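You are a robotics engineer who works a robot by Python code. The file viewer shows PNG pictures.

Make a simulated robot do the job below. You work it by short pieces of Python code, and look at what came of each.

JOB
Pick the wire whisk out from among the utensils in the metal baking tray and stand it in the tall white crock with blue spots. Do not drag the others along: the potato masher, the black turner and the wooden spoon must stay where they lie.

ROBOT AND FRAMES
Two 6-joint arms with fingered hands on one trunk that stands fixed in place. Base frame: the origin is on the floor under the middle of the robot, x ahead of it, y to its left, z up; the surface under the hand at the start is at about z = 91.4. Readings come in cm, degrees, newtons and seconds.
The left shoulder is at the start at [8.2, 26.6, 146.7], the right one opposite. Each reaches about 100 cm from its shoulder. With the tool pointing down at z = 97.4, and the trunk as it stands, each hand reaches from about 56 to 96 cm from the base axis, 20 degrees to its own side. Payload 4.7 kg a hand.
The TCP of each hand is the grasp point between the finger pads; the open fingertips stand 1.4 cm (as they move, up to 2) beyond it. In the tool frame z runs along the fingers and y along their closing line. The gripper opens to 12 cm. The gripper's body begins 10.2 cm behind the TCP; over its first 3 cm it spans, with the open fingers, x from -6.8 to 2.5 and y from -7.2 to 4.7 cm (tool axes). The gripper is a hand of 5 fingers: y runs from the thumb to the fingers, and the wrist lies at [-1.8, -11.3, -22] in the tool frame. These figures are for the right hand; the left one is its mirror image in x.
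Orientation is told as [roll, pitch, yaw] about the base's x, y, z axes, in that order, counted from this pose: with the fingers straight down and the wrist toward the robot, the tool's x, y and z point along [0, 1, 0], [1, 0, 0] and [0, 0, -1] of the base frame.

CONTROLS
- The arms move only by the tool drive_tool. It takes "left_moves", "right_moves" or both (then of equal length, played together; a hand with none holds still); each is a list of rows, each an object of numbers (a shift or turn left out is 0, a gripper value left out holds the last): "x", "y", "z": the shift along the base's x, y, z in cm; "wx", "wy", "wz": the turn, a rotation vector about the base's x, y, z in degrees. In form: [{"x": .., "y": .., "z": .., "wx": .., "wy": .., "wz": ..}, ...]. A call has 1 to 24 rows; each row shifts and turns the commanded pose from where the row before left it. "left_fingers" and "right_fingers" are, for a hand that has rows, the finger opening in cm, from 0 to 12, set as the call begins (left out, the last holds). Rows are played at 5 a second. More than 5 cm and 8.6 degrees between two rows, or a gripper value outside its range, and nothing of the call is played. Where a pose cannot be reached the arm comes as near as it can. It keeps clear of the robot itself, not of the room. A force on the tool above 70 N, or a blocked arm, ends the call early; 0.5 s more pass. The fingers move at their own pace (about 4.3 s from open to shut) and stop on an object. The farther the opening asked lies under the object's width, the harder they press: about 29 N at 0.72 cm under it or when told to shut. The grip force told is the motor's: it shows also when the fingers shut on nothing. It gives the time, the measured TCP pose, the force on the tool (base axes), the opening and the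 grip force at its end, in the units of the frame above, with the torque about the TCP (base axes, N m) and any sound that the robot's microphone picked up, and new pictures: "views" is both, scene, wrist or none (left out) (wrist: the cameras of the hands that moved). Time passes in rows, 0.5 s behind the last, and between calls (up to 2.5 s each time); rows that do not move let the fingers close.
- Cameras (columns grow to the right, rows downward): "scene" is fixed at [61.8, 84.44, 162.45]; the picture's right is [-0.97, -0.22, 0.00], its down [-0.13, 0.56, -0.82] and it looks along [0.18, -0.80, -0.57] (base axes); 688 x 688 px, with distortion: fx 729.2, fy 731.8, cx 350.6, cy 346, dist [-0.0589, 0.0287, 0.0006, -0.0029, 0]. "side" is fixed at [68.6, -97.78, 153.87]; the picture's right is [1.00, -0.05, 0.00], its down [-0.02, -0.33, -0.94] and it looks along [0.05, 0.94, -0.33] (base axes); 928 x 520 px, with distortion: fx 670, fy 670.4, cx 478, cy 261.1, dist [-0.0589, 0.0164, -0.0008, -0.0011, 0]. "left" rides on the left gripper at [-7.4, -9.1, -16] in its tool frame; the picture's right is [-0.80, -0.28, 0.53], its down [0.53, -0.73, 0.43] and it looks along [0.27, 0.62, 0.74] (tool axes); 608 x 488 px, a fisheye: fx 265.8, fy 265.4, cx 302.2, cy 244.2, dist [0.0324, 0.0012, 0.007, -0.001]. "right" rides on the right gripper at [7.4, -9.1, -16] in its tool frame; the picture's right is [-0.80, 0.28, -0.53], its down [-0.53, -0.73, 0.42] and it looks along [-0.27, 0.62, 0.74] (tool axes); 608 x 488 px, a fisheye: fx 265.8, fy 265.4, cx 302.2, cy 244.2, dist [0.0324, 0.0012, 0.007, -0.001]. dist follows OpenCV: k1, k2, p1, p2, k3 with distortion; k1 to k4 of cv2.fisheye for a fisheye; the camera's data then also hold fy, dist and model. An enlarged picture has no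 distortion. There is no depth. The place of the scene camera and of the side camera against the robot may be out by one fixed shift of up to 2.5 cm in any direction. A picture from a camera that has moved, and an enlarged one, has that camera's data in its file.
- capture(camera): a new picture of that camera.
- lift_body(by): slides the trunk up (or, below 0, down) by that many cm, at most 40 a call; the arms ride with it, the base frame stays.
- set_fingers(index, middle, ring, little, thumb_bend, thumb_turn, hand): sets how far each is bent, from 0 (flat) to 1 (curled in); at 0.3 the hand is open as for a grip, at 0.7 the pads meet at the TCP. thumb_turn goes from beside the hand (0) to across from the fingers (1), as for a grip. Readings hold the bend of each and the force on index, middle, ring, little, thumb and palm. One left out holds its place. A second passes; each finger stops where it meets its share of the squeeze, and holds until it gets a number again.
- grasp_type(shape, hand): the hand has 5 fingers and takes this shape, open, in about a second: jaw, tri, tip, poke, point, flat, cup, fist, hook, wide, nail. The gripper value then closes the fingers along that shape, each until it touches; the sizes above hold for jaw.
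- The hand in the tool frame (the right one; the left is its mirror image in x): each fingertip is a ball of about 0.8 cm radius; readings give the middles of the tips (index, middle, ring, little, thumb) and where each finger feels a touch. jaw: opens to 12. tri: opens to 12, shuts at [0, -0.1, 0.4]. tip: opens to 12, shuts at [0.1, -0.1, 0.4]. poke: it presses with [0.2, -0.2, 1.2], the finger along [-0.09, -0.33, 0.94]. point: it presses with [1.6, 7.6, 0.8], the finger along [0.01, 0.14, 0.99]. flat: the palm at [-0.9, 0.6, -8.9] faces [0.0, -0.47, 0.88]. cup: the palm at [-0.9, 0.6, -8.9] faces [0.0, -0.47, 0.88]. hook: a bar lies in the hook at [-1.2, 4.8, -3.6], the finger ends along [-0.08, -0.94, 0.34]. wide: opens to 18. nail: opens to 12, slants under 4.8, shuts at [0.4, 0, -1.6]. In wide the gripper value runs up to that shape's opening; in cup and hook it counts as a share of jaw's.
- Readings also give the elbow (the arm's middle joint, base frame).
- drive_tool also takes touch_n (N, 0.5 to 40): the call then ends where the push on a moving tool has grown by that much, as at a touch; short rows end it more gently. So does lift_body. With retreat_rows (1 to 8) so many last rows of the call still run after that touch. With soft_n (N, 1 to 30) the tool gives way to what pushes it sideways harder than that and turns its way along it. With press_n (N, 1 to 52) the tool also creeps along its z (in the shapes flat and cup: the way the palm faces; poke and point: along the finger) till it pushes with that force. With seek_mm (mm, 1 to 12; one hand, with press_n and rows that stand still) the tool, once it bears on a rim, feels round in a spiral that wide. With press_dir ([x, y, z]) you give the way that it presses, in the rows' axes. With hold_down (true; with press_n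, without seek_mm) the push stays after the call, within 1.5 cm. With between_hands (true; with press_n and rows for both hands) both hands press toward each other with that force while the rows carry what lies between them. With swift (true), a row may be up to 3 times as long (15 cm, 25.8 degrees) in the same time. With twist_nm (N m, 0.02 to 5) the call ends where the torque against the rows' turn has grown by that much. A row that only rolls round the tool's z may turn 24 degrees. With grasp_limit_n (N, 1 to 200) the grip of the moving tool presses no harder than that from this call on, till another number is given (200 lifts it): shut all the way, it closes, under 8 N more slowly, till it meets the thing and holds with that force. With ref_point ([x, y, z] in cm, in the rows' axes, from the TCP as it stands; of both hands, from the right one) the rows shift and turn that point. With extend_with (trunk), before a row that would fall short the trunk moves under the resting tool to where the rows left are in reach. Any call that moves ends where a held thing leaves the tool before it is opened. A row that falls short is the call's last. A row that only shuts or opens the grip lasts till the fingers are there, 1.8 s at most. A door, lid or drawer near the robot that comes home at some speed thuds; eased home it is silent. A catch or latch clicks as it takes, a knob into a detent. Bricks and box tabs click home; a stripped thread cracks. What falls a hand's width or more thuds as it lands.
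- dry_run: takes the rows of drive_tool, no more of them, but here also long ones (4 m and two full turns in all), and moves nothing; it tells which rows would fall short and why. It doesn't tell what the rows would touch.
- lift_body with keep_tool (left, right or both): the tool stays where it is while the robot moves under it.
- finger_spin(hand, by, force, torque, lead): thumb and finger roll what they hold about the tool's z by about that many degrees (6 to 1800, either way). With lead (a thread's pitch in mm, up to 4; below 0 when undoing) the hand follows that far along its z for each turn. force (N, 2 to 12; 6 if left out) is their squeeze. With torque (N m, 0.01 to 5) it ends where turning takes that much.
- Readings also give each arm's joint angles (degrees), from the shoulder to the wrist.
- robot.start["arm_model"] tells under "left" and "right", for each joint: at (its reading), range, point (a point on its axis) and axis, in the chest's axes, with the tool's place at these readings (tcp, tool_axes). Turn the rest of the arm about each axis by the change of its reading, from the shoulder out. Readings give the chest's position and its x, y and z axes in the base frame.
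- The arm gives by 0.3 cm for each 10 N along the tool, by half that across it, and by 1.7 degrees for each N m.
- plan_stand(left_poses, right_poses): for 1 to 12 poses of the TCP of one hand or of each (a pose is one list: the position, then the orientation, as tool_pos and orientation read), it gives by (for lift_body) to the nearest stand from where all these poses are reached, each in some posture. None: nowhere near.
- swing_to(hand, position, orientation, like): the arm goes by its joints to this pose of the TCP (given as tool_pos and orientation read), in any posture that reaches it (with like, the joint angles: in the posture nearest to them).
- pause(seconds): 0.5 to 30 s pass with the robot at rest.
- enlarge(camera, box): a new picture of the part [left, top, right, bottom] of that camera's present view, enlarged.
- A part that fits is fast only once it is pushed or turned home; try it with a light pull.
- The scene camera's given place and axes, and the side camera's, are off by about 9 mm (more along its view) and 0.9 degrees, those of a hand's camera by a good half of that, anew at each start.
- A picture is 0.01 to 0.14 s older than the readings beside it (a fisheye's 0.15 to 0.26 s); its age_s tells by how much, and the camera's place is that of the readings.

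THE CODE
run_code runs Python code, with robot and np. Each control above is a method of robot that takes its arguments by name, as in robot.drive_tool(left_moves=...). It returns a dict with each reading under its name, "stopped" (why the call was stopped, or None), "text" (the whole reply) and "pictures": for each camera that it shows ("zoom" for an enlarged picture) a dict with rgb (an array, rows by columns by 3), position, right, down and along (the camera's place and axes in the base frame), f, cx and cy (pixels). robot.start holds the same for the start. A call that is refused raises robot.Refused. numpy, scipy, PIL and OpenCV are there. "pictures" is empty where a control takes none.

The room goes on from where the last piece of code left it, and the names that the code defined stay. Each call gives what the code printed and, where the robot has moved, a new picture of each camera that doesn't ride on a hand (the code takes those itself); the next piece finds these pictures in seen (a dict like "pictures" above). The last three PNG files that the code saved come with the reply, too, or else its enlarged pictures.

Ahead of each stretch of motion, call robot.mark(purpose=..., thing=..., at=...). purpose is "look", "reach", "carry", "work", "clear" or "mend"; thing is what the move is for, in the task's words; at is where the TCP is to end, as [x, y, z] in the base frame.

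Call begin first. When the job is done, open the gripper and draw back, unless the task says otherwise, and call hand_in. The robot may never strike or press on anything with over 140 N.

Request:
begin()

```text
The code runs in /workdir/runs/start0.
t: 0.0
left_tool_pos: [55.71, 44.02, 133.04]
left_orientation: [-0.1, 0.1, 0.1]
left_wrist_force: [0.2, -0.1, 0.6]
left_wrist_torque: [0.02, -0.01, -0.04]
left_grip_width: 11.95
left_finger_force: 0.1
left_shape: jaw
left_bend: [0.3, 0.3, 0.3, 0.3, 0.3, 0.97]
left_finger forces: [0.0, 0.0, 0.0, 0.0, 0.0, 0.0]
left_fingertips: [[-0.74, 6.73, 0.4], [1.3, 6.84, 0.49], [3.28, 6.94, 0.01], [5.13, 6.67, -2.21], [0.0, -6.88, 0.21]]
left_joint angles: [31.7, 68.9, 0.0, 125.5, 66.0, -98.4, 41.3]
left_elbow: [24.62, 64.76, 136.56]
right_tool_pos: [69.28, -15.59, 123.08]
right_orientation: [0.0, -0.2, 0.0]
right_wrist_force: [-0.5, 0.0, -0.9]
right_wrist_torque: [0.02, -0.04, 0.0]
right_grip_width: 11.95
right_finger_force: 0.1
right_shape: jaw
right_bend: [0.3, 0.3, 0.3, 0.3, 0.3, 0.97]
right_finger forces: [0.1, 0.0, 0.1, 0.0, 0.1, 0.0]
right_fingertips: [[0.76, 6.83, 0.43], [-1.29, 6.85, 0.48], [-3.26, 6.92, 0.0], [-5.1, 6.73, -2.19], [0.01, -6.92, 0.32]]
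right_joint angles: [45.1, 2.4, 0.0, 109.4, -1.1, -115.8, 11.8]
right_elbow: [40.09, -23.91, 118.16]
trunk travel left (down, up): [-94.0, 0.0]
chest position: [0.53, 0.3, 146.15]
chest axes: [[1.0, 0.0, -0.0042], [0.0, 1.0, -0.0017], [0.0042, 0.0017, 1.0]]
at 0 s; pictures: scene, side
```

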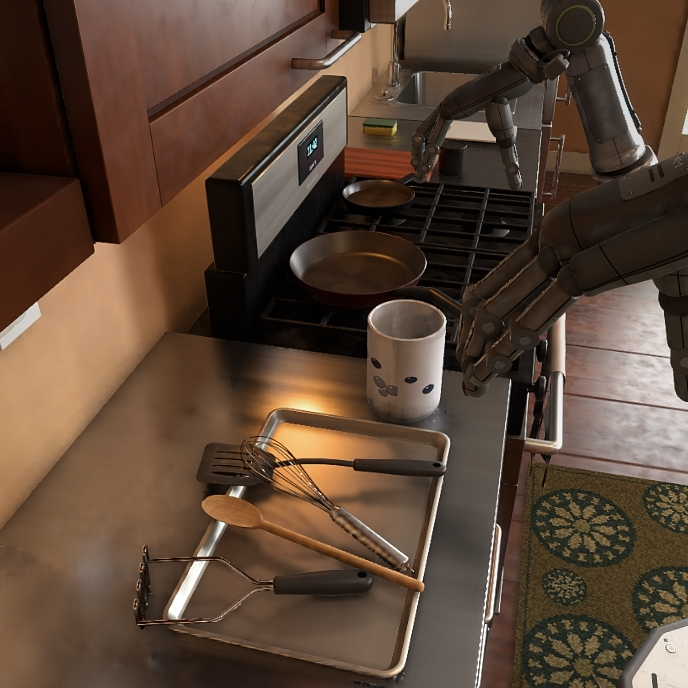

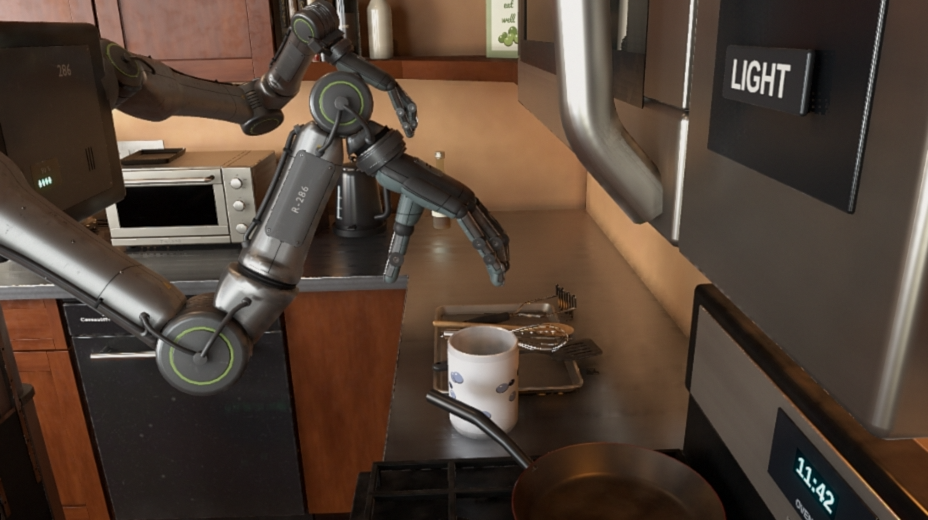

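```python
from PIL import Image
import cv2
print(robot.start.keys())
for k,v in robot.start['pictures'].items():
    print(k,{a:b for a,b in v.items() if a!='rgb'})
print(robot.start['arm_model'])
z1=robot.enlarge(camera='scene',box=[120,380,470,688])['pictures']['zoom']
z2=robot.enlarge(camera='side',box=[410,270,620,450])['pictures']['zoom']
l=robot.capture(camera='left')['pictures']
print(l.keys())
Image.fromarray(z1['rgb']).save('a.png');Image.fromarray(z2['rgb']).save('b.png');Image.fromarray(l['left']['rgb']).save('c.png')
for v in (z1,z2,l['left']): print(v['rgb'].shape,{a:b for a,b in v.items() if a!='rgb'})
```

```text
dict_keys(['stopped', 'text', 't', 'left_tool_pos', 'left_orientation', 'left_wrist_force', 'left_wrist_torque', 'left_grip_width', 'left_finger_force', 'left_shape', 'left_bend', 'left_finger forces', 'left_fingertips', 'left_joint angles', 'left_elbow', 'right_tool_pos', 'right_orientation', 'right_wrist_force', 'right_wrist_torque', 'right_grip_width', 'right_finger_force', 'right_shape', 'right_bend', 'right_finger forces', 'right_fingertips', 'right_joint angles', 'right_elbow', 'trunk travel left (down, up)', 'chest position', 'chest axes', 'pictures', 'arm_model'])
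scene {'position': array([ 61.8 ,  84.44, 162.45]), 'right': array([-0.9744, -0.2248,  0.    ]), 'down': array([-0.128 ,  0.5551, -0.8219]), 'along': array([ 0.1847, -0.8008, -0.5697]), 'f': 729.2, 'cx': 350.6, 'cy': 346.0, 'fy': 731.8, 'dist': array([-0.0589,  0.0287,  0.0006, -0.0029,  0.    ]), 'model': 'radial', 'age_s': 0.113}
right {'position': array([ 60.1 ,  -8.09, 139.01]), 'right': array([ 0.2794, -0.8033,  0.5261]), 'down': array([-0.7326, -0.5325, -0.4241]), 'along': array([ 0.6208, -0.2669, -0.7372]), 'f': 265.8, 'cx': 302.2, 'cy': 244.2, 'fy': 265.4, 'dist': array([ 0.0324,  0.0012,  0.007 , -0.001 ]), 'model': 'fisheye', 'age_s': 0.214}
left {'position': array([ 46.65,  36.58, 149.04]), 'right': array([-0.2796, -0.805 , -0.5233]), 'down': array([-0.7332,  0.5309, -0.425 ]), 'along': array([ 0.6199,  0.2649, -0.7386]), 'f': 265.8, 'cx': 302.2, 'cy': 244.2, 'fy': 265.4, 'dist': array([ 0.0324,  0.0012,  0.007 , -0.001 ]), 'model': 'fisheye', 'age_s': 0.228}
side {'position': array([ 68.6 , -97.78, 153.87]), 'right': array([ 0.9985, -0.054 ,  0.    ]), 'down': array([-0.018 , -0.3326, -0.9429]), 'along': array([ 0.0509,  0.9415, -0.3331]), 'f': 670.0, 'cx': 478.0, 'cy': 261.1, 'fy': 670.4, 'dist': array([-0.0589,  0.0164, -0.0008, -0.0011,  0.    ]), 'model': 'radial', 'age_s': 0.069}
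{'left': {'at': [31.69, 68.9, 0.0, 125.55, 65.98, -98.45, 41.26], 'range': [[-66.0, 170.0], [-23.0, 147.0], [0.0, 0.0], [2.0, 144.0], [-164.0, 164.0], [-115.0, 115.0], [-172.0, 172.0]], 'point': [[6.39, 18.87, 0.09], [7.56, 26.33, 0.43], [11.75, 37.94, -3.01], [24.26, 64.51, -9.41], [31.94, 59.78, -3.25], [43.04, 45.29, 9.32], [46.38, 45.29, 4.96]], 'axis': [[0.0012, -0.9548, -0.2972], [0.8488, -0.1561, 0.5051], [0.0, 0.0, 0.0], [0.4157, -0.3932, -0.8201], [-0.5007, 0.6538, -0.5673], [-0.5243, -0.7505, -0.4023], [-0.6077, -0.0011, 0.7942]], 'slides': [False, False, False, False, False, False, False], 'tcp': [54.54, 43.54, -12.63], 'tool_axes': [[0.0007, 1.0, 0.002], [1.0, -0.0007, 0.0074], [0.0074, 0.002, -1.0]]}, 'right': {'at': [45.12, 2.42, 0.0, 109.45, -1.13, -115.76, 11.81], 'range': [[-66.0, 170.0], [-23.0, 147.0], [0.0, 0.0], [2.0, 144.0], [-164.0, 164.0], [-115.0, 115.0], [-172.0, 172.0]], 'point': [[6.39, -19.38, 0.03], [7.97, -26.74, 0.65], [16.79, -26.19, -8.63], [39.63, -24.22, -28.07], [47.01, -21.97, -20.34], [56.62, -17.94, -0.77], [59.98, -17.92, -5.13]], 'axis': [[-0.0012, -0.9559, 0.2939], [-0.7028, -0.2082, -0.6803], [0.0, 0.0, 0.0], [0.1802, -0.9771, 0.1129], [0.4335, 0.182, 0.8826], [0.1628, -0.9791, 0.1219], [0.6098, 0.0028, -0.7925]], 'slides': [False, False, False, False, False, False, False], 'tcp': [68.19, -16.08, -22.68], 'tool_axes': [[-0.0006, 1.0, 0.003], [1.0, 0.0006, 0.0101], [0.0101, 0.003, -0.9999]]}}
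dict_keys(['left'])
(688, 688, 3) {'position': array([ 61.8 ,  84.44, 162.45]), 'right': array([-0.9744, -0.2248,  0.    ]), 'down': array([-0.128 ,  0.5551, -0.8219]), 'along': array([ 0.1847, -0.8008, -0.5697]), 'f': 1414.5, 'cx': 452.0, 'cy': -7.5, 'age_s': 0.113}
(518, 928, 3) {'position': array([ 68.6 , -97.78, 153.87]), 'right': array([ 0.9985, -0.054 ,  0.    ]), 'down': array([-0.018 , -0.3326, -0.9429]), 'along': array([ 0.0509,  0.9415, -0.3331]), 'f': 1913.7, 'cx': 356.9, 'cy': -25.6, 'age_s': 0.069}
(488, 608, 3) {'position': array([ 46.65,  36.58, 149.04]), 'right': array([-0.2796, -0.805 , -0.5233]), 'down': array([-0.7332,  0.5309, -0.425 ]), 'along': array([ 0.6199,  0.2649, -0.7386]), 'f': 265.8, 'cx': 302.2, 'cy': 244.2, 'fy': 265.4, 'dist': array([ 0.0324,  0.0012,  0.007 , -0.001 ]), 'model': 'fisheye', 'age_s': 0.228}
at 0 s; pictures: a.png, b.png, c.png
```

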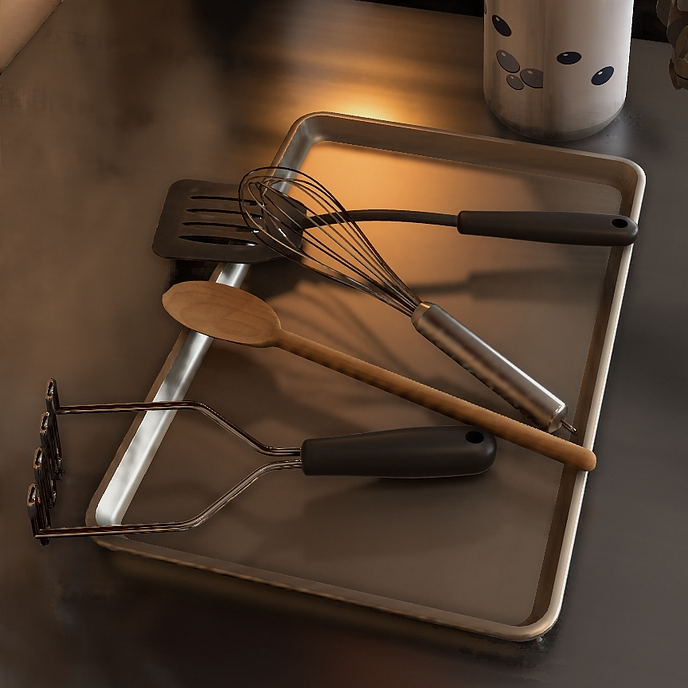

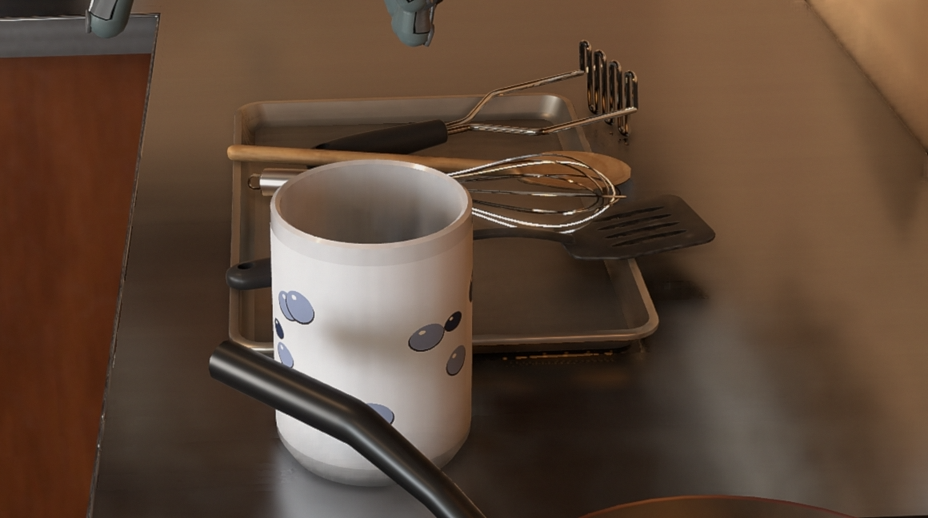

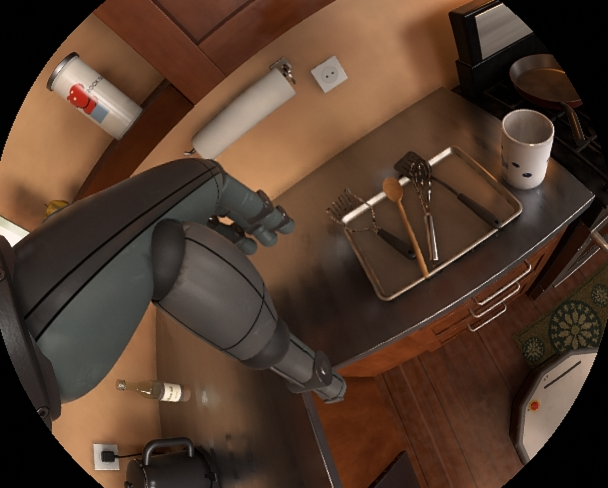

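```python
r=robot.capture(camera='right')['pictures']['right']
z3=robot.enlarge(camera='left',box=[320,100,570,310])['pictures']['zoom']
z4=robot.enlarge(camera='scene',box=[225,420,435,610])['pictures']['zoom']
Image.fromarray(r['rgb']).save('a.png');Image.fromarray(z3['rgb']).save('b.png');Image.fromarray(z4['rgb']).save('c.png')
for v in (r,z3,z4): print(v['rgb'].shape,{a:b for a,b in v.items() if a!='rgb'})
```

```text
(488, 608, 3) {'position': array([ 60.1 ,  -8.09, 139.01]), 'right': array([ 0.2794, -0.8033,  0.5261]), 'down': array([-0.7326, -0.5325, -0.4241]), 'along': array([ 0.6208, -0.2669, -0.7372]), 'f': 265.8, 'cx': 302.2, 'cy': 244.2, 'fy': 265.4, 'dist': array([ 0.0324,  0.0012,  0.007 , -0.001 ]), 'model': 'fisheye', 'age_s': 0.214}
(608, 608, 3) {'position': array([ 46.65,  36.58, 149.04]), 'right': array([-0.2796, -0.805 , -0.5233]), 'down': array([-0.7332,  0.5309, -0.425 ]), 'along': array([ 0.6199,  0.2649, -0.7386]), 'f': 375.2, 'cx': -25.5, 'cy': 405.1, 'age_s': 0.228}
(688, 688, 3) {'position': array([ 61.8 ,  84.44, 162.45]), 'right': array([-0.9744, -0.2248,  0.    ]), 'down': array([-0.128 ,  0.5551, -0.8219]), 'along': array([ 0.1847, -0.8008, -0.5697]), 'f': 2370.8, 'cx': 410.3, 'cy': -207.1, 'age_s': 0.113}
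at 0 s; pictures: a.png, b.png, c.png
```

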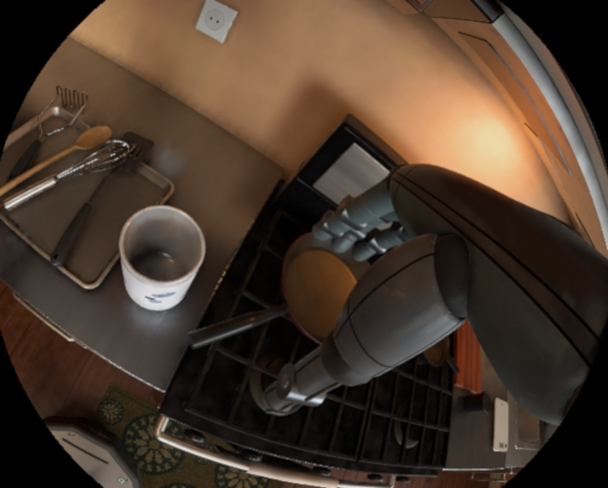

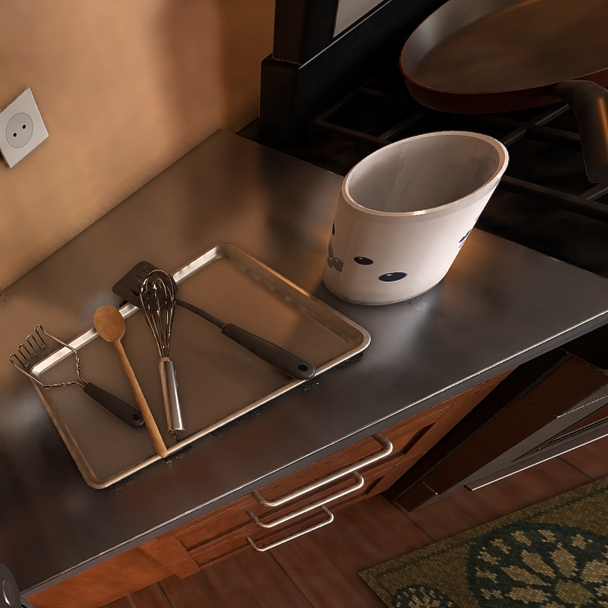

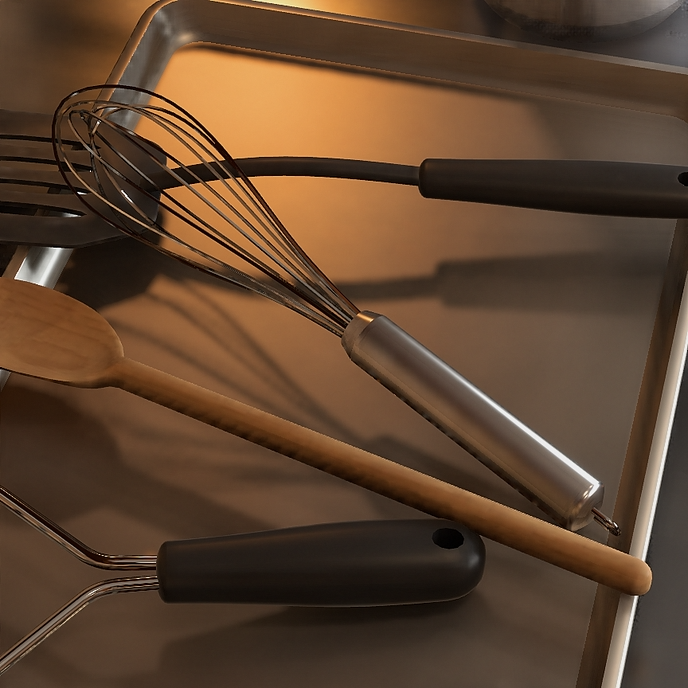

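```python
z5=robot.enlarge(camera='right',box=[0,80,190,300])['pictures']['zoom']
z6=robot.enlarge(camera='left',box=[375,145,475,290])['pictures']['zoom']
z7=robot.enlarge(camera='right',box=[100,190,230,320])['pictures']['zoom']
Image.fromarray(z5['rgb']).resize((1216,1216*z5['rgb'].shape[0]//z5['rgb'].shape[1]),Image.LANCZOS).save('a.png');Image.fromarray(z6['rgb']).resize((z6['rgb'].shape[1]*2,z6['rgb'].shape[0]*2),Image.LANCZOS).save('b.png');Image.fromarray(z7['rgb']).save('c.png')
for v in (z5,z6,z7): print(v['rgb'].shape,{a:b for a,b in v.items() if a!='rgb'})
```

```text
(608, 608, 3) {'position': array([ 60.1 ,  -8.09, 139.01]), 'right': array([ 0.2794, -0.8033,  0.5261]), 'down': array([-0.7326, -0.5325, -0.4241]), 'along': array([ 0.6208, -0.2669, -0.7372]), 'f': 243.1, 'cx': 521.1, 'cy': 521.1, 'age_s': 0.214}
(608, 608, 3) {'position': array([ 46.65,  36.58, 149.04]), 'right': array([-0.2796, -0.805 , -0.5233]), 'down': array([-0.7332,  0.5309, -0.425 ]), 'along': array([ 0.6199,  0.2649, -0.7386]), 'f': 933.5, 'cx': -193.9, 'cy': 421.1, 'age_s': 0.228}
(608, 608, 3) {'position': array([ 60.1 ,  -8.09, 139.01]), 'right': array([ 0.2794, -0.8033,  0.5261]), 'down': array([-0.7326, -0.5325, -0.4241]), 'along': array([ 0.6208, -0.2669, -0.7372]), 'f': 899.4, 'cx': 857.8, 'cy': 256.2, 'age_s': 0.214}
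at 0 s; pictures: a.png, b.png, c.png
```

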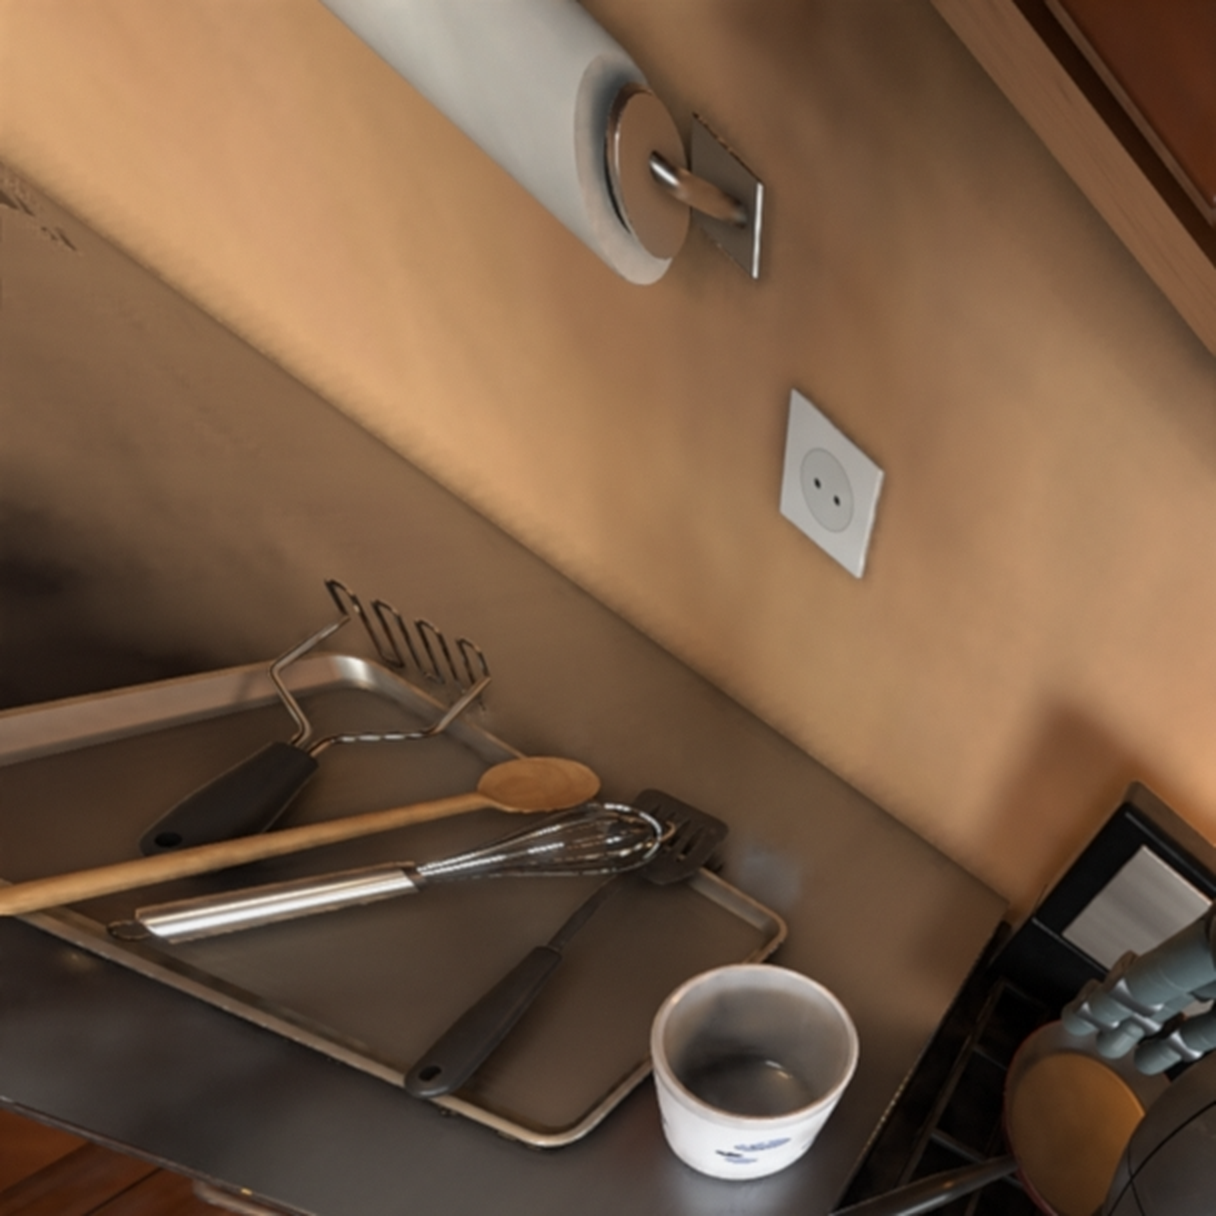

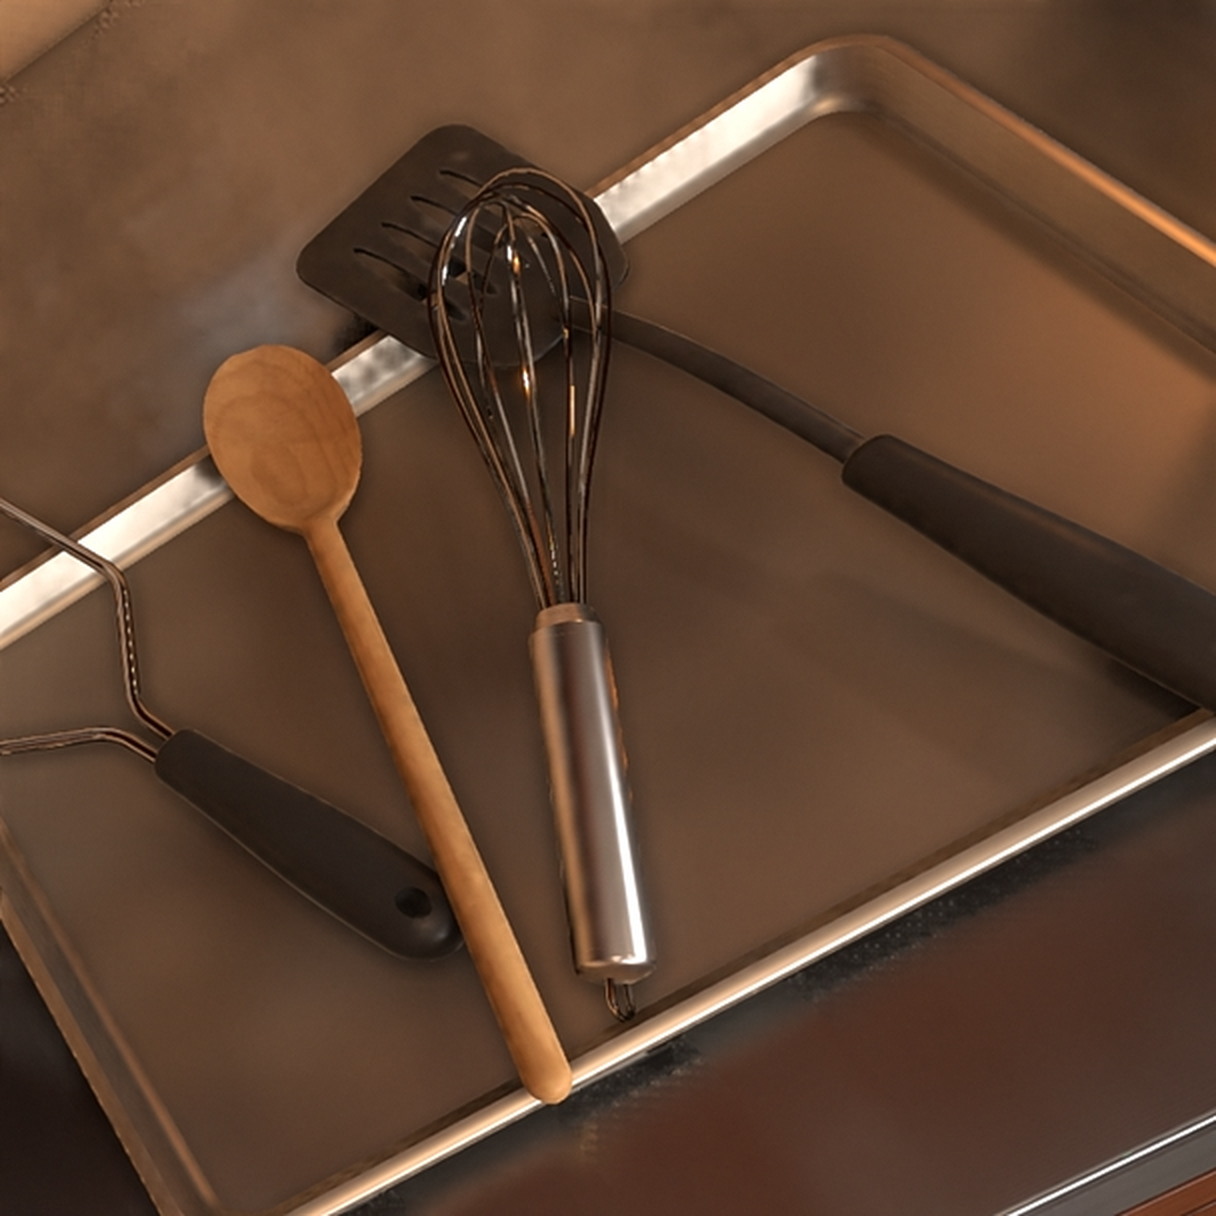

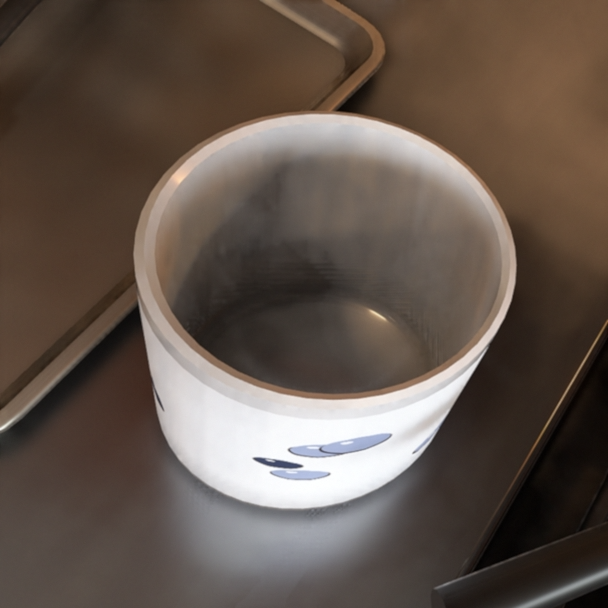

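```python
from scipy.optimize import least_squares
from scipy.spatial.transform import Rotation as Rot
np.set_printoptions(precision=2,suppress=True,linewidth=150)
def Rm(c): 
    M=np.array([c['right'],c['down'],c['along']]); u,s,vt=np.linalg.svd(M); return u@vt
def proj(c,P,d=None):
    P=np.atleast_2d(np.array(P,float)); R=Rm(c); p=np.array(c['position'],float)
    if d is not None:
        p=p+R.T@d[:3]; R=Rot.from_rotvec(np.radians(d[3:])).as_matrix()@R
    q=(P-p)@R.T
    m=c.get('model')
    if m=='fisheye':
        r=np.hypot(q[:,0],q[:,1]);th=np.arctan2(r,q[:,2]);k=c['dist']
        td=th*(1+k[0]*th**2+k[1]*th**4+k[2]*th**6+k[3]*th**8)
        return np.c_[c['cx']+c['f']*td*q[:,0]/r,c['cy']+c['fy']*td*q[:,1]/r]
    x=q[:,0]/q[:,2];y=q[:,1]/q[:,2]
    if m=='radial':
        k=c['dist'];r2=x*x+y*y;s=1+k[0]*r2+k[1]*r2**2
        x,y=x*s+2*k[2]*x*y+k[3]*(r2+2*x*x),y*s+k[2]*(r2+2*y*y)+2*k[3]*x*y
    return np.c_[c['cx']+c['f']*x,c['cy']+c.get('fy',c['f'])*y]
V={'z1':(z1,'scene',1),'z2':(z2,'side',1),'z3':(z3,'left',1),'z4':(z4,'scene',1),'z5':(z5,'right',2),'z6':(z6,'left',2),'z7':(z7,'right',1),'s':(robot.start['pictures']['scene'],'scene',1),'l':(l['left'],'left',1)}
obs={'Wfront':{'z4':(354,331),'z6':(565,612),'z5':(420,875)},
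'Wrear':{'z4':(590,508),'z6':(616,970),'z5':(146,925),'z2':(262,182)},
'Wring':{'z4':(618,531),'z6':(625,1018),'z5':(108,929),'z2':(248,182)},
'Mhole':{'z4':(448,539),'z6':(413,902),'z5':(168,838)},
'Thole':{'z1':(620,223),'z3':(303,368),'z5':(430,1073),'z2':(243,278)},
'Tfront':{'z4':(421,178),'z6':(860,458),'z5':(549,953)},
'Send':{'z4':(648,579),'z6':(553,1097),'z2':(229,153)},
'Mfront':{'z4':(161,572),'z6':(170,752),'z5':(300,752),'z2':(445,130)},
'Stip':{'z1':(163,298),'z6':(256,347),'z5':(600,780),'z2':(631,172)},
'Sneck':{'z4':(120,372),'z6':(320,528),'z5':(483,800)},
'Mc1':{'z1':(53,410),'z5':(489,679),'z2':(636,109)},
'Mc2':{'z1':(38,533),'z5':(348,619),'z2':(583,73)},
'Wtip':{'z4':(68,103),'z6':(506,192),'z5':(674,827),'z2':(624,196)},
}
rim={'z7':[(135,255),(160,180),(230,128),(320,112),(420,138),(490,195),(516,270),(490,335),(420,381),(330,399),(240,378),(165,320)],
'z2':[(271,203),(300,172),(370,159),(440,172),(472,203),(440,233),(370,245),(300,232)],
'z3':[(342,190),(375,152),(450,131),(495,139),(509,160),(480,192),(400,217),(355,209)],
's':[(367,319),(407,299),(446,320),(407,340)]}
cams=['scene','side','left','right'];names=list(obs)
def unpack(x):
    return {c:x[6*i:6*i+6] for i,c in enumerate(cams)},{n:x[24+3*i:27+3*i] for i,n in enumerate(names)},x[-4:]
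tt=np.linspace(0,2*np.pi,1440)
def circ(k): return np.c_[k[0]+k[3]*np.cos(tt),k[1]+k[3]*np.sin(tt),k[2]+0*tt]
def res(x):
    D,P,k=unpack(x);o=[]
    for n in names:
        for v,uv in obs[n].items():
            c,cn,s=V[v];dep=(P[n]-c['position'])@c['along']
            o+=list((proj(c,P[n],D[cn])[0]-np.array(uv)/s)*dep/c['f']/0.15)
    for v,pts in rim.items():
        c,cn,s=V[v];C=proj(c,circ(k),D[cn]);dep=(k[:3]-c['position'])@c['along']
        for p in pts:
            i=np.argmin(np.linalg.norm(C[:-1]-p,axis=1));t=C[i+1]-C[i];t/=np.linalg.norm(t);e=p-C[i]
            o.append((t[0]*e[1]-t[1]*e[0])*dep/c['f']/0.15)
    for cn in cams:
        sp,sa=(1.5,0.7) if cn in('scene','side') else (0.35,0.35)
        o+=list(D[cn][:3]/sp)+list(D[cn][3:]/sa)
    return np.array(o)
x0=np.r_[np.zeros(24),np.tile([75,30,94],len(names)),[73,0,107,6]]
S=least_squares(res,x0,loss='soft_l1');D,P,K=unpack(S.x)
print(S.cost,len(S.fun));print(D);print(K)
for n in P: print(n,P[n])
print(S.fun)
```

```text
26.06753056178962 146
{'scene': array([-0.18,  0.12, -0.32, -0.39,  0.45,  0.43]), 'side': array([ 1.07,  0.18,  0.58, -0.49,  0.34, -1.47]), 'left': array([ 0.05, -0.03, -0.08, -0.12,  0.02, -0.14]), 'right': array([-0.04,  0.01, -0.06, -0.4 , -0.25, -0.27])}
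[ 74.71  -1.98 107.57   5.5 ]
Wfront [78.43 24.7  95.49]
Wrear [68.5  29.67 94.2 ]
Wring [67.42 30.27 94.  ]
Mhole [72.98 32.98 95.2 ]
Thole [67.26 13.69 95.47]
Tfront [78.   15.88 95.2 ]
Send [66.02 32.99 95.13]
Mfront [82.4  36.29 94.67]
Stip [95.11 26.15 94.64]
Sneck [86.63 28.27 94.84]
Mc1 [97.33 37.13 95.4 ]
Mc2 [94.42 44.83 95.41]
Wtip [92.57 17.43 97.55]
[ 0.43 -0.34 -0.17  1.03  0.48 -0.5   0.37 -0.17  0.11  0.77  0.22 -0.42  0.32 -0.08  0.16 -0.2  -0.71 -0.02  0.09  0.69 -0.06 -0.24 -0.02  0.03
  0.02 -0.06 -0.02  0.02 -0.02  0.39  0.45  0.78  0.38  0.48  0.95 -3.41  0.05  0.12  0.36  0.27  0.17 -0.58 -0.04  0.3   0.03 -0.51 -0.36 -0.03
 -0.69  0.19  0.22 -0.87 -0.28  0.06 -0.57  0.29  0.99 -2.35 -0.36  0.6  -0.6  -0.66  1.86  3.5  -0.28  0.15  0.32 -0.22 -0.2   0.03  0.39  0.46
  0.37 -0.12  0.02 -0.36 -0.1   0.2   0.47 -0.17 -0.72 -0.16 -0.82 -0.08 -0.13 -2.86 -1.31  0.8  -0.29  0.37  0.7   0.1  -0.38 -0.65 -1.09 -0.45
  0.76  0.46 -0.89 -0.68 -0.98 -0.74  0.13  0.34 -0.19 -1.04  0.31  0.14 -0.35 -0.78  0.28 -0.38  0.15  0.3   0.8  -0.71  0.59  0.77  0.31 -0.28
  0.96 -0.18 -0.12  0.08 -0.21 -0.56  0.64  0.61  0.71  0.12  0.39 -0.71  0.48 -2.1   0.16 -0.1  -0.22 -0.34  0.06 -0.41 -0.1   0.03 -0.17 -1.13
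 -0.71 -0.78]
at 0 s; pictures: none, as the robot has not moved
```

```python
V['r']=(r,'right',1);V['sd']=(robot.start['pictures']['side'],'side',1)
def tri(o,x0=(80,10,95)):
    f=lambda p:np.concatenate([(proj(V[v][0],p,D[V[v][1]])[0]-np.array(uv)/V[v][2])*np.linalg.norm(p-V[v][0]['position'])/V[v][0]['f'] for v,uv in o.items()])
    s=least_squares(f,np.array(x0,float));return s.x,s.fun
def onz(v,uv,z):
    f=lambda p:proj(V[v][0],[p[0],p[1],z],D[V[v][1]])[0]-np.array(uv)/V[v][2]
    return np.r_[least_squares(f,[80.,10.]).x,z]
print('counter corner',tri({'z5':(1007,903),'z3':(222,129),'s':(166,332)}))
print('counter front corner',tri({'r':(166,392),'l':(594,196),'s':(511,379)}))
print('pan handle tip',tri({'z7':(440,610),'z2':(218,360)}))
for z in (135,137,140): print('cab',onz('s',(120,243),z),onz('s',(340,45),z))
u=P['Wtip']-P['Wring'];L=np.linalg.norm(u);u/=L;n=np.cross([0,0,1],u);n/=np.linalg.norm(n);w=np.cross(u,n)
print(u,n,w,L,np.degrees(np.arcsin(u[2])),np.degrees(np.arctan2(n[1],n[0])))
for k in P: print(k,(P[k]-P['Wring'])@np.array([u,n,w]).T)
def overlay(v,fn,sc):
    c,cn,_=V[v];im=cv2.resize(c['rgb'],None,fx=sc,fy=sc,interpolation=cv2.INTER_CUBIC)
    for s,rad in [(1.3,1.05),(12,1.05),(14,0.75),(16,1.1),(18,1.6),(20,2.2),(22,2.6),(24,2.8),(26,2.5)]:
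        C=proj(c,P['Wring']+s*u+rad*(np.outer(np.cos(tt),n)+np.outer(np.sin(tt),w)),D[cn])*sc
        cv2.polylines(im,[np.round(C).astype(np.int32)],True,(0,255,0),1)
    Image.fromarray(im).save(fn)
overlay('z4','a.png',1.6);overlay('z6','b.png',2)
R0=np.array([[0,1,0],[1,0,0],[0,0,-1.]]).T
def ori(R): return Rot.from_matrix(R@R0.T).as_euler('xyz',degrees=True)
def Rof(o): return Rot.from_euler('xyz',o,degrees=True).as_matrix()@R0
Rg=np.array([-u,n,-w]).T;G=P['Wring']+18.5*u
print(G,ori(Rg),np.linalg.det(Rg))
def Rput(phi):
    z=np.array([np.cos(np.radians(phi)),np.sin(np.radians(phi)),0]);x=np.array([0,0,-1.]);return np.array([x,np.cross(z,x),z]).T
for phi in (-27,-45,-60):
    print(phi,robot.plan_stand(left_poses=[list(map(float,np.r_[p,ori(R)])) for p,R in [(G,Rg),(G+[0,0,12],Rg),([74.7,-2,129],Rput(phi)),([74.7,-2,110],Rput(phi))]])['text'])
```

```text
counter corner (array([118.76, -12.16,  92.15]), array([-0.15,  0.28, -0.16, -0.08,  0.  , -0.17]))
counter front corner (array([ 58.87, -12.29,  92.14]), array([-0.08, -0.1 ,  0.28,  0.05, -0.23,  0.03]))
pan handle tip (array([ 66.47, -11.24, 103.54]), array([-0.06,  0.22,  0.28, -0.07]))
cab [ 93.92  35.26 135.  ] [ 94.62 -43.14 135.  ]
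cab [ 91.59  38.86 137.  ] [ 92.24 -33.85 137.  ]
cab [ 88.1   44.26 140.  ] [ 88.68 -19.91 140.  ]
[ 0.88 -0.45  0.12] [ 0.45  0.89 -0.  ] [-0.11  0.06  0.99] 28.459400991590687 7.161588794222251 62.95414291348335
Wfront [12.43  0.05 -0.06]
Wrear [ 1.25 -0.04  0.04]
Wring [0. 0. 0.]
Mhole [3.84 4.95 0.72]
Thole [  7.52 -14.84   0.53]
Tfront [15.99 -8.   -0.8 ]
Send [-2.32  1.79  1.43]
Mfront [10.61 12.18 -0.66]
Stip [26.41  8.92 -2.68]
Sneck [17.98  6.95 -1.41]
Mc1 [23.51 19.72 -1.54]
Mc2 [17.47 25.25 -0.77]
Wtip [28.46 -0.   -0.  ]
[83.77 21.92 96.31] [-7.16  0.   62.95] 0.9999999999999999
-27 by: None
-45 by: None
-60 by: None
at 0 s; pictures: scene, side, a.png, b.png
```

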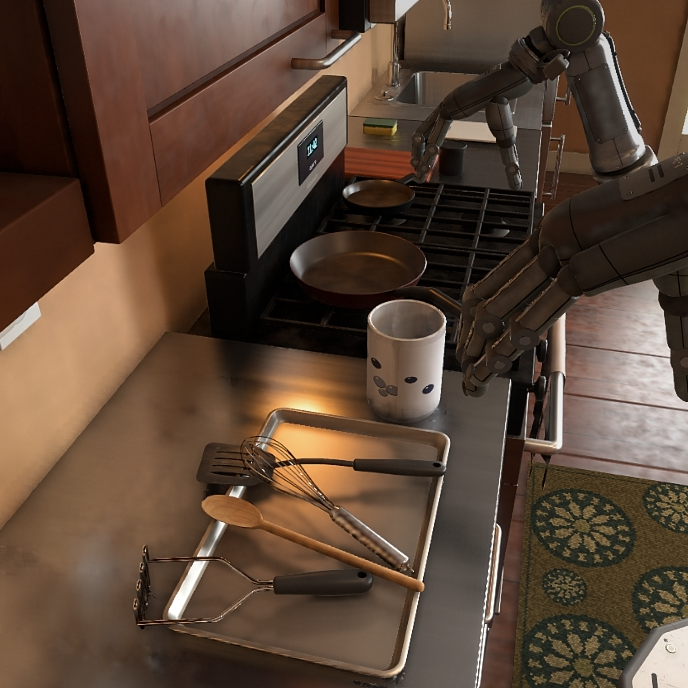

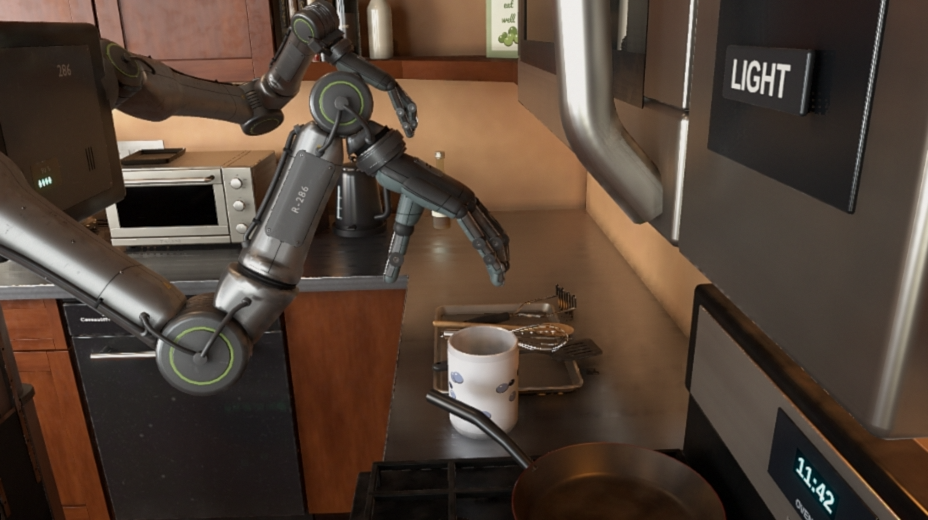

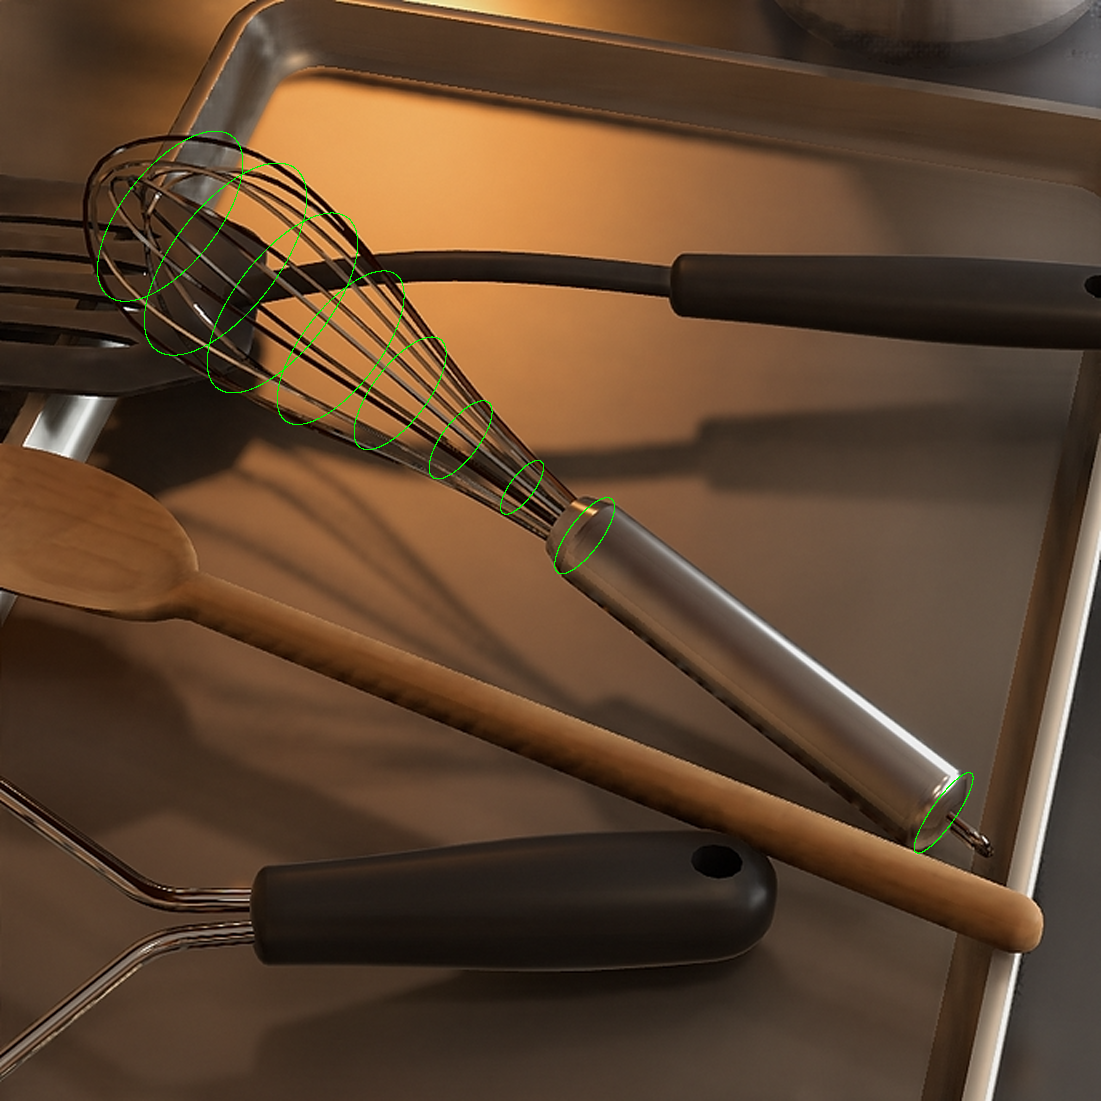

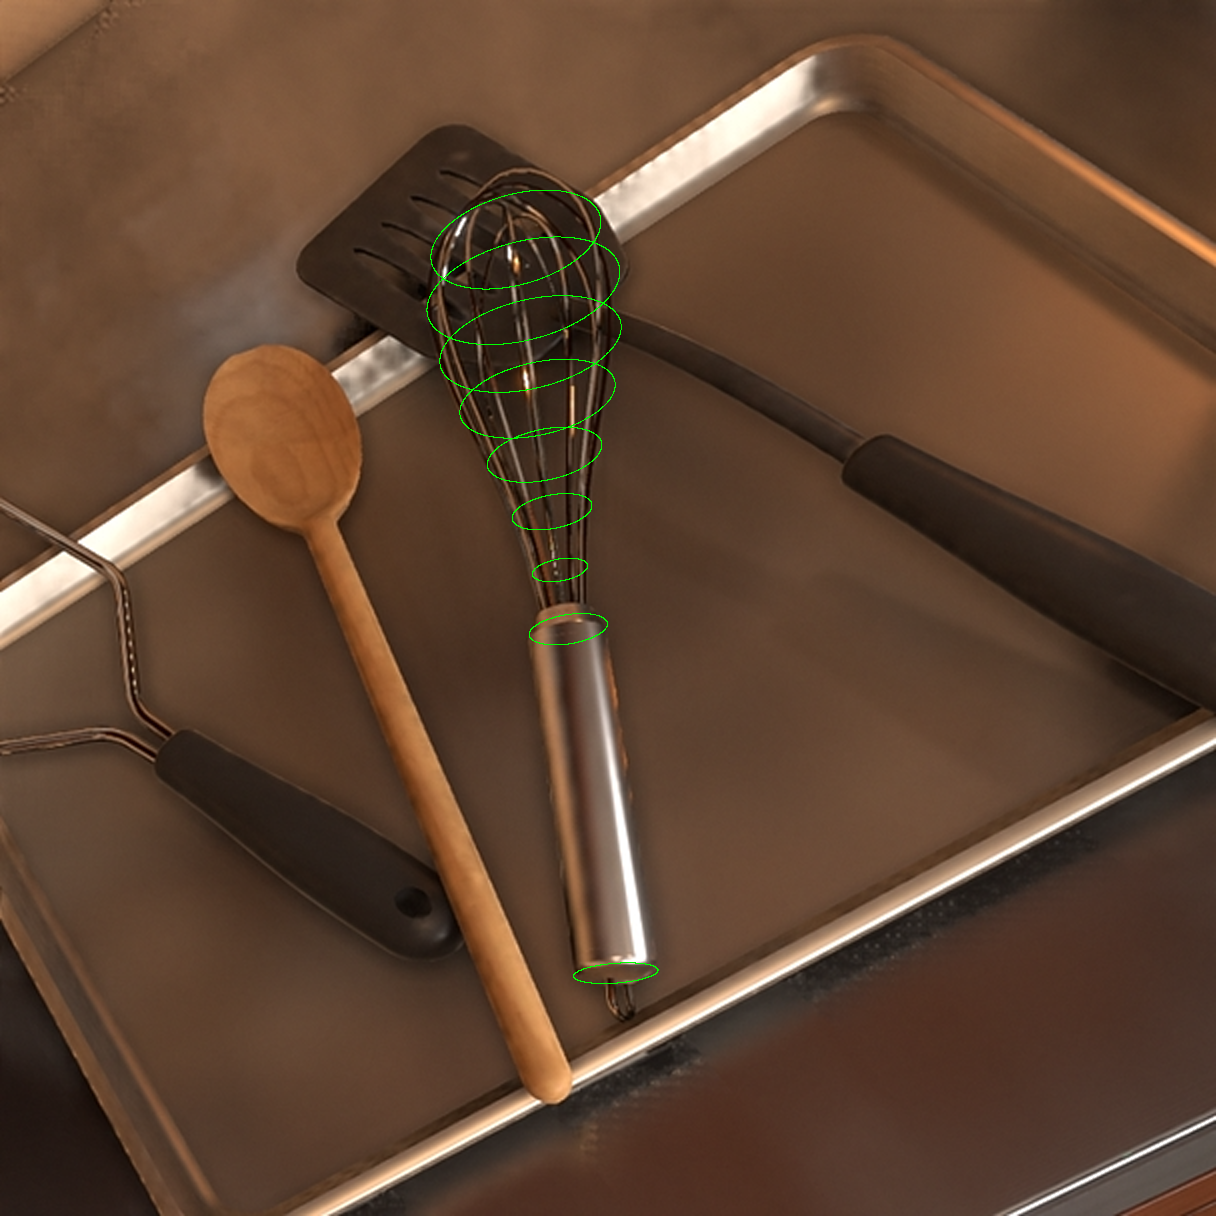

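```python
obs['C1']={'z5':(1007,903),'z3':(222,129),'s':(166,332)}
obs['C2']={'r':(166,392),'l':(594,196),'s':(511,379)}
names=list(obs)
def res2(x):
    D,P,k=unpack(x);return np.r_[res(x),(P['C1'][2]-91.4)/0.12,(P['C2'][2]-91.4)/0.12]
x0=np.r_[S.x[:-4],[118.8,-12.2,91.4],[58.9,-12.3,91.4],S.x[-4:]]
S2=least_squares(res2,x0,loss='soft_l1');D,P,K=unpack(S2.x)
print(S2.cost,D,K)
for k in P: print(k,P[k])
u=P['Wtip']-P['Wring'];L=np.linalg.norm(u);u/=L;n=np.cross([0,0,1],u);n/=np.linalg.norm(n);w=np.cross(u,n)
Rg=np.array([-u,n,-w]).T;G=P['Wring']+18.5*u
for p,R in [(G,Rg),(G+[0,0,12],Rg)]+[(np.array([74.7,-2,z]),Rput(phi)) for phi in(-27,-60) for z in (129,110)]:
    print(p,ori(R),robot.plan_stand(left_poses=[list(map(float,np.r_[p,ori(R)]))])['text'])
AM=robot.start['arm_model'];CP=np.array(robot.start['chest position']);CA=np.array(robot.start['chest axes']).T
def fk(h,q,dz=0):
    m=AM[h];R=np.eye(3);t=np.zeros(3);pts=[]
    for i in range(7):
        a=np.array(m['axis'][i]);p=np.array(m['point'][i]);pts.append(R@p+t)
        if np.linalg.norm(a)<.5: continue
        Ri=Rot.from_rotvec(a/np.linalg.norm(a)*np.radians(q[i]-m['at'][i])).as_matrix()
        t=R@(p-Ri@p)+t;R=R@Ri
    c=CP+[0,0,dz]
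    return CA@(R@np.array(m['tcp'])+t)+c,CA@R@np.array(m['tool_axes']).T,np.array(pts)@CA.T+c
idx=[0,1,3,4,5,6]
def ik(h,p,R,q0,dz=0):
    rg=np.array(AM[h]['range'])[idx]
    def f(x):
        q=np.zeros(7);q[idx]=x;a,B,_=fk(h,q,dz)
        return np.r_[a-p,30*Rot.from_matrix(B@R.T).as_rotvec()]
    s=least_squares(f,np.clip(np.array(q0,float)[idx],rg[:,0]+.1,rg[:,1]-.1),bounds=(rg[:,0],rg[:,1]),max_nfev=60)
    q=np.zeros(7);q[idx]=s.x;return q,np.linalg.norm(s.fun)
qL=np.array(robot.start['left_joint angles']);qR=np.array(robot.start['right_joint angles'])
print(fk('left',qL))
for dz in (0,-10,-20,-30):
    q,e=ik('left',G,Rg,qL,dz);print(dz,q,e,fk('left',q,dz)[2][[3,5]].ravel())
```

```text
28.59428520657962 {'scene': array([ 0.  ,  0.48, -0.69, -0.39,  0.64,  0.27]), 'side': array([ 1.13,  0.55, -0.11, -0.5 ,  0.29, -1.63]), 'left': array([ 0.02,  0.16, -0.04, -0.11,  0.09, -0.18]), 'right': array([ 0.  ,  0.06,  0.17, -0.14, -0.15, -0.35])} [ 74.83  -2.07 107.1    5.54]
Wfront [78.6  24.82 94.95]
Wrear [68.59 29.85 93.66]
Wring [67.5  30.46 93.47]
Mhole [73.11 33.17 94.66]
Thole [67.33 13.76 94.93]
Tfront [78.16 15.94 94.64]
Send [66.1  33.18 94.6 ]
Mfront [82.63 36.48 94.1 ]
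Stip [95.45 26.26 94.02]
Sneck [86.88 28.39 94.27]
Mc1 [97.67 37.27 94.81]
Mc2 [94.75 45.03 94.83]
Wtip [92.85 17.46 96.99]
C1 [119.39 -12.45  91.41]
C2 [ 58.78 -12.53  91.43]
[83.84 22.08 95.74] [-7.05  0.   62.85] by: -20.0
[ 83.84  22.08 107.74] [-7.05  0.   62.85] by: -10.0
[ 74.7  -2.  129. ] [-90.   0.  63.] by: -50.0
[ 74.7  -2.  110. ] [-90.   0.  63.] by: -70.0
[ 74.7  -2.  129. ] [-90.   0.  30.] by: -20.0
[ 74.7  -2.  110. ] [-90.   0.  30.] by: -40.0
(array([ 55.04,  43.81, 133.23]), array([[ 0.,  1.,  0.],
       [ 1., -0., -0.],
       [-0.,  0., -1.]]), array([[  6.92,  19.17, 146.18],
       [  8.09,  26.63, 146.5 ],
       [ 12.27,  38.23, 143.03],
       [ 24.75,  64.79, 136.53],
       [ 32.46,  60.08, 142.67],
       [ 43.63,  45.62, 155.22],
       [ 46.95,  45.61, 150.85]]))
0 [ 52.48   0.15   0.    37.79 -29.22 -74.08  84.39] 3.331026113304081e-14 [ 43.04  21.11 122.03  74.69  14.04 117.39]
-10 [ 52.66   1.18   0.    54.87 -27.12 -88.99  75.58] 4.577759955879142e-14 [ 43.29  21.81 112.23  74.69  14.04 117.38]
-20 [  57.27    3.06    0.     63.12  -25.34 -100.42   70.01] 5.24563763781396e-14 [ 45.38  22.28 105.3   74.69  14.04 117.38]
-30 [  64.38    5.66    0.     66.01  -23.31 -109.51   66.12] 5.953643233852856e-12 [ 48.05  22.68 100.39  74.69  14.03 117.38]
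at 0 s; pictures: scene, side
```

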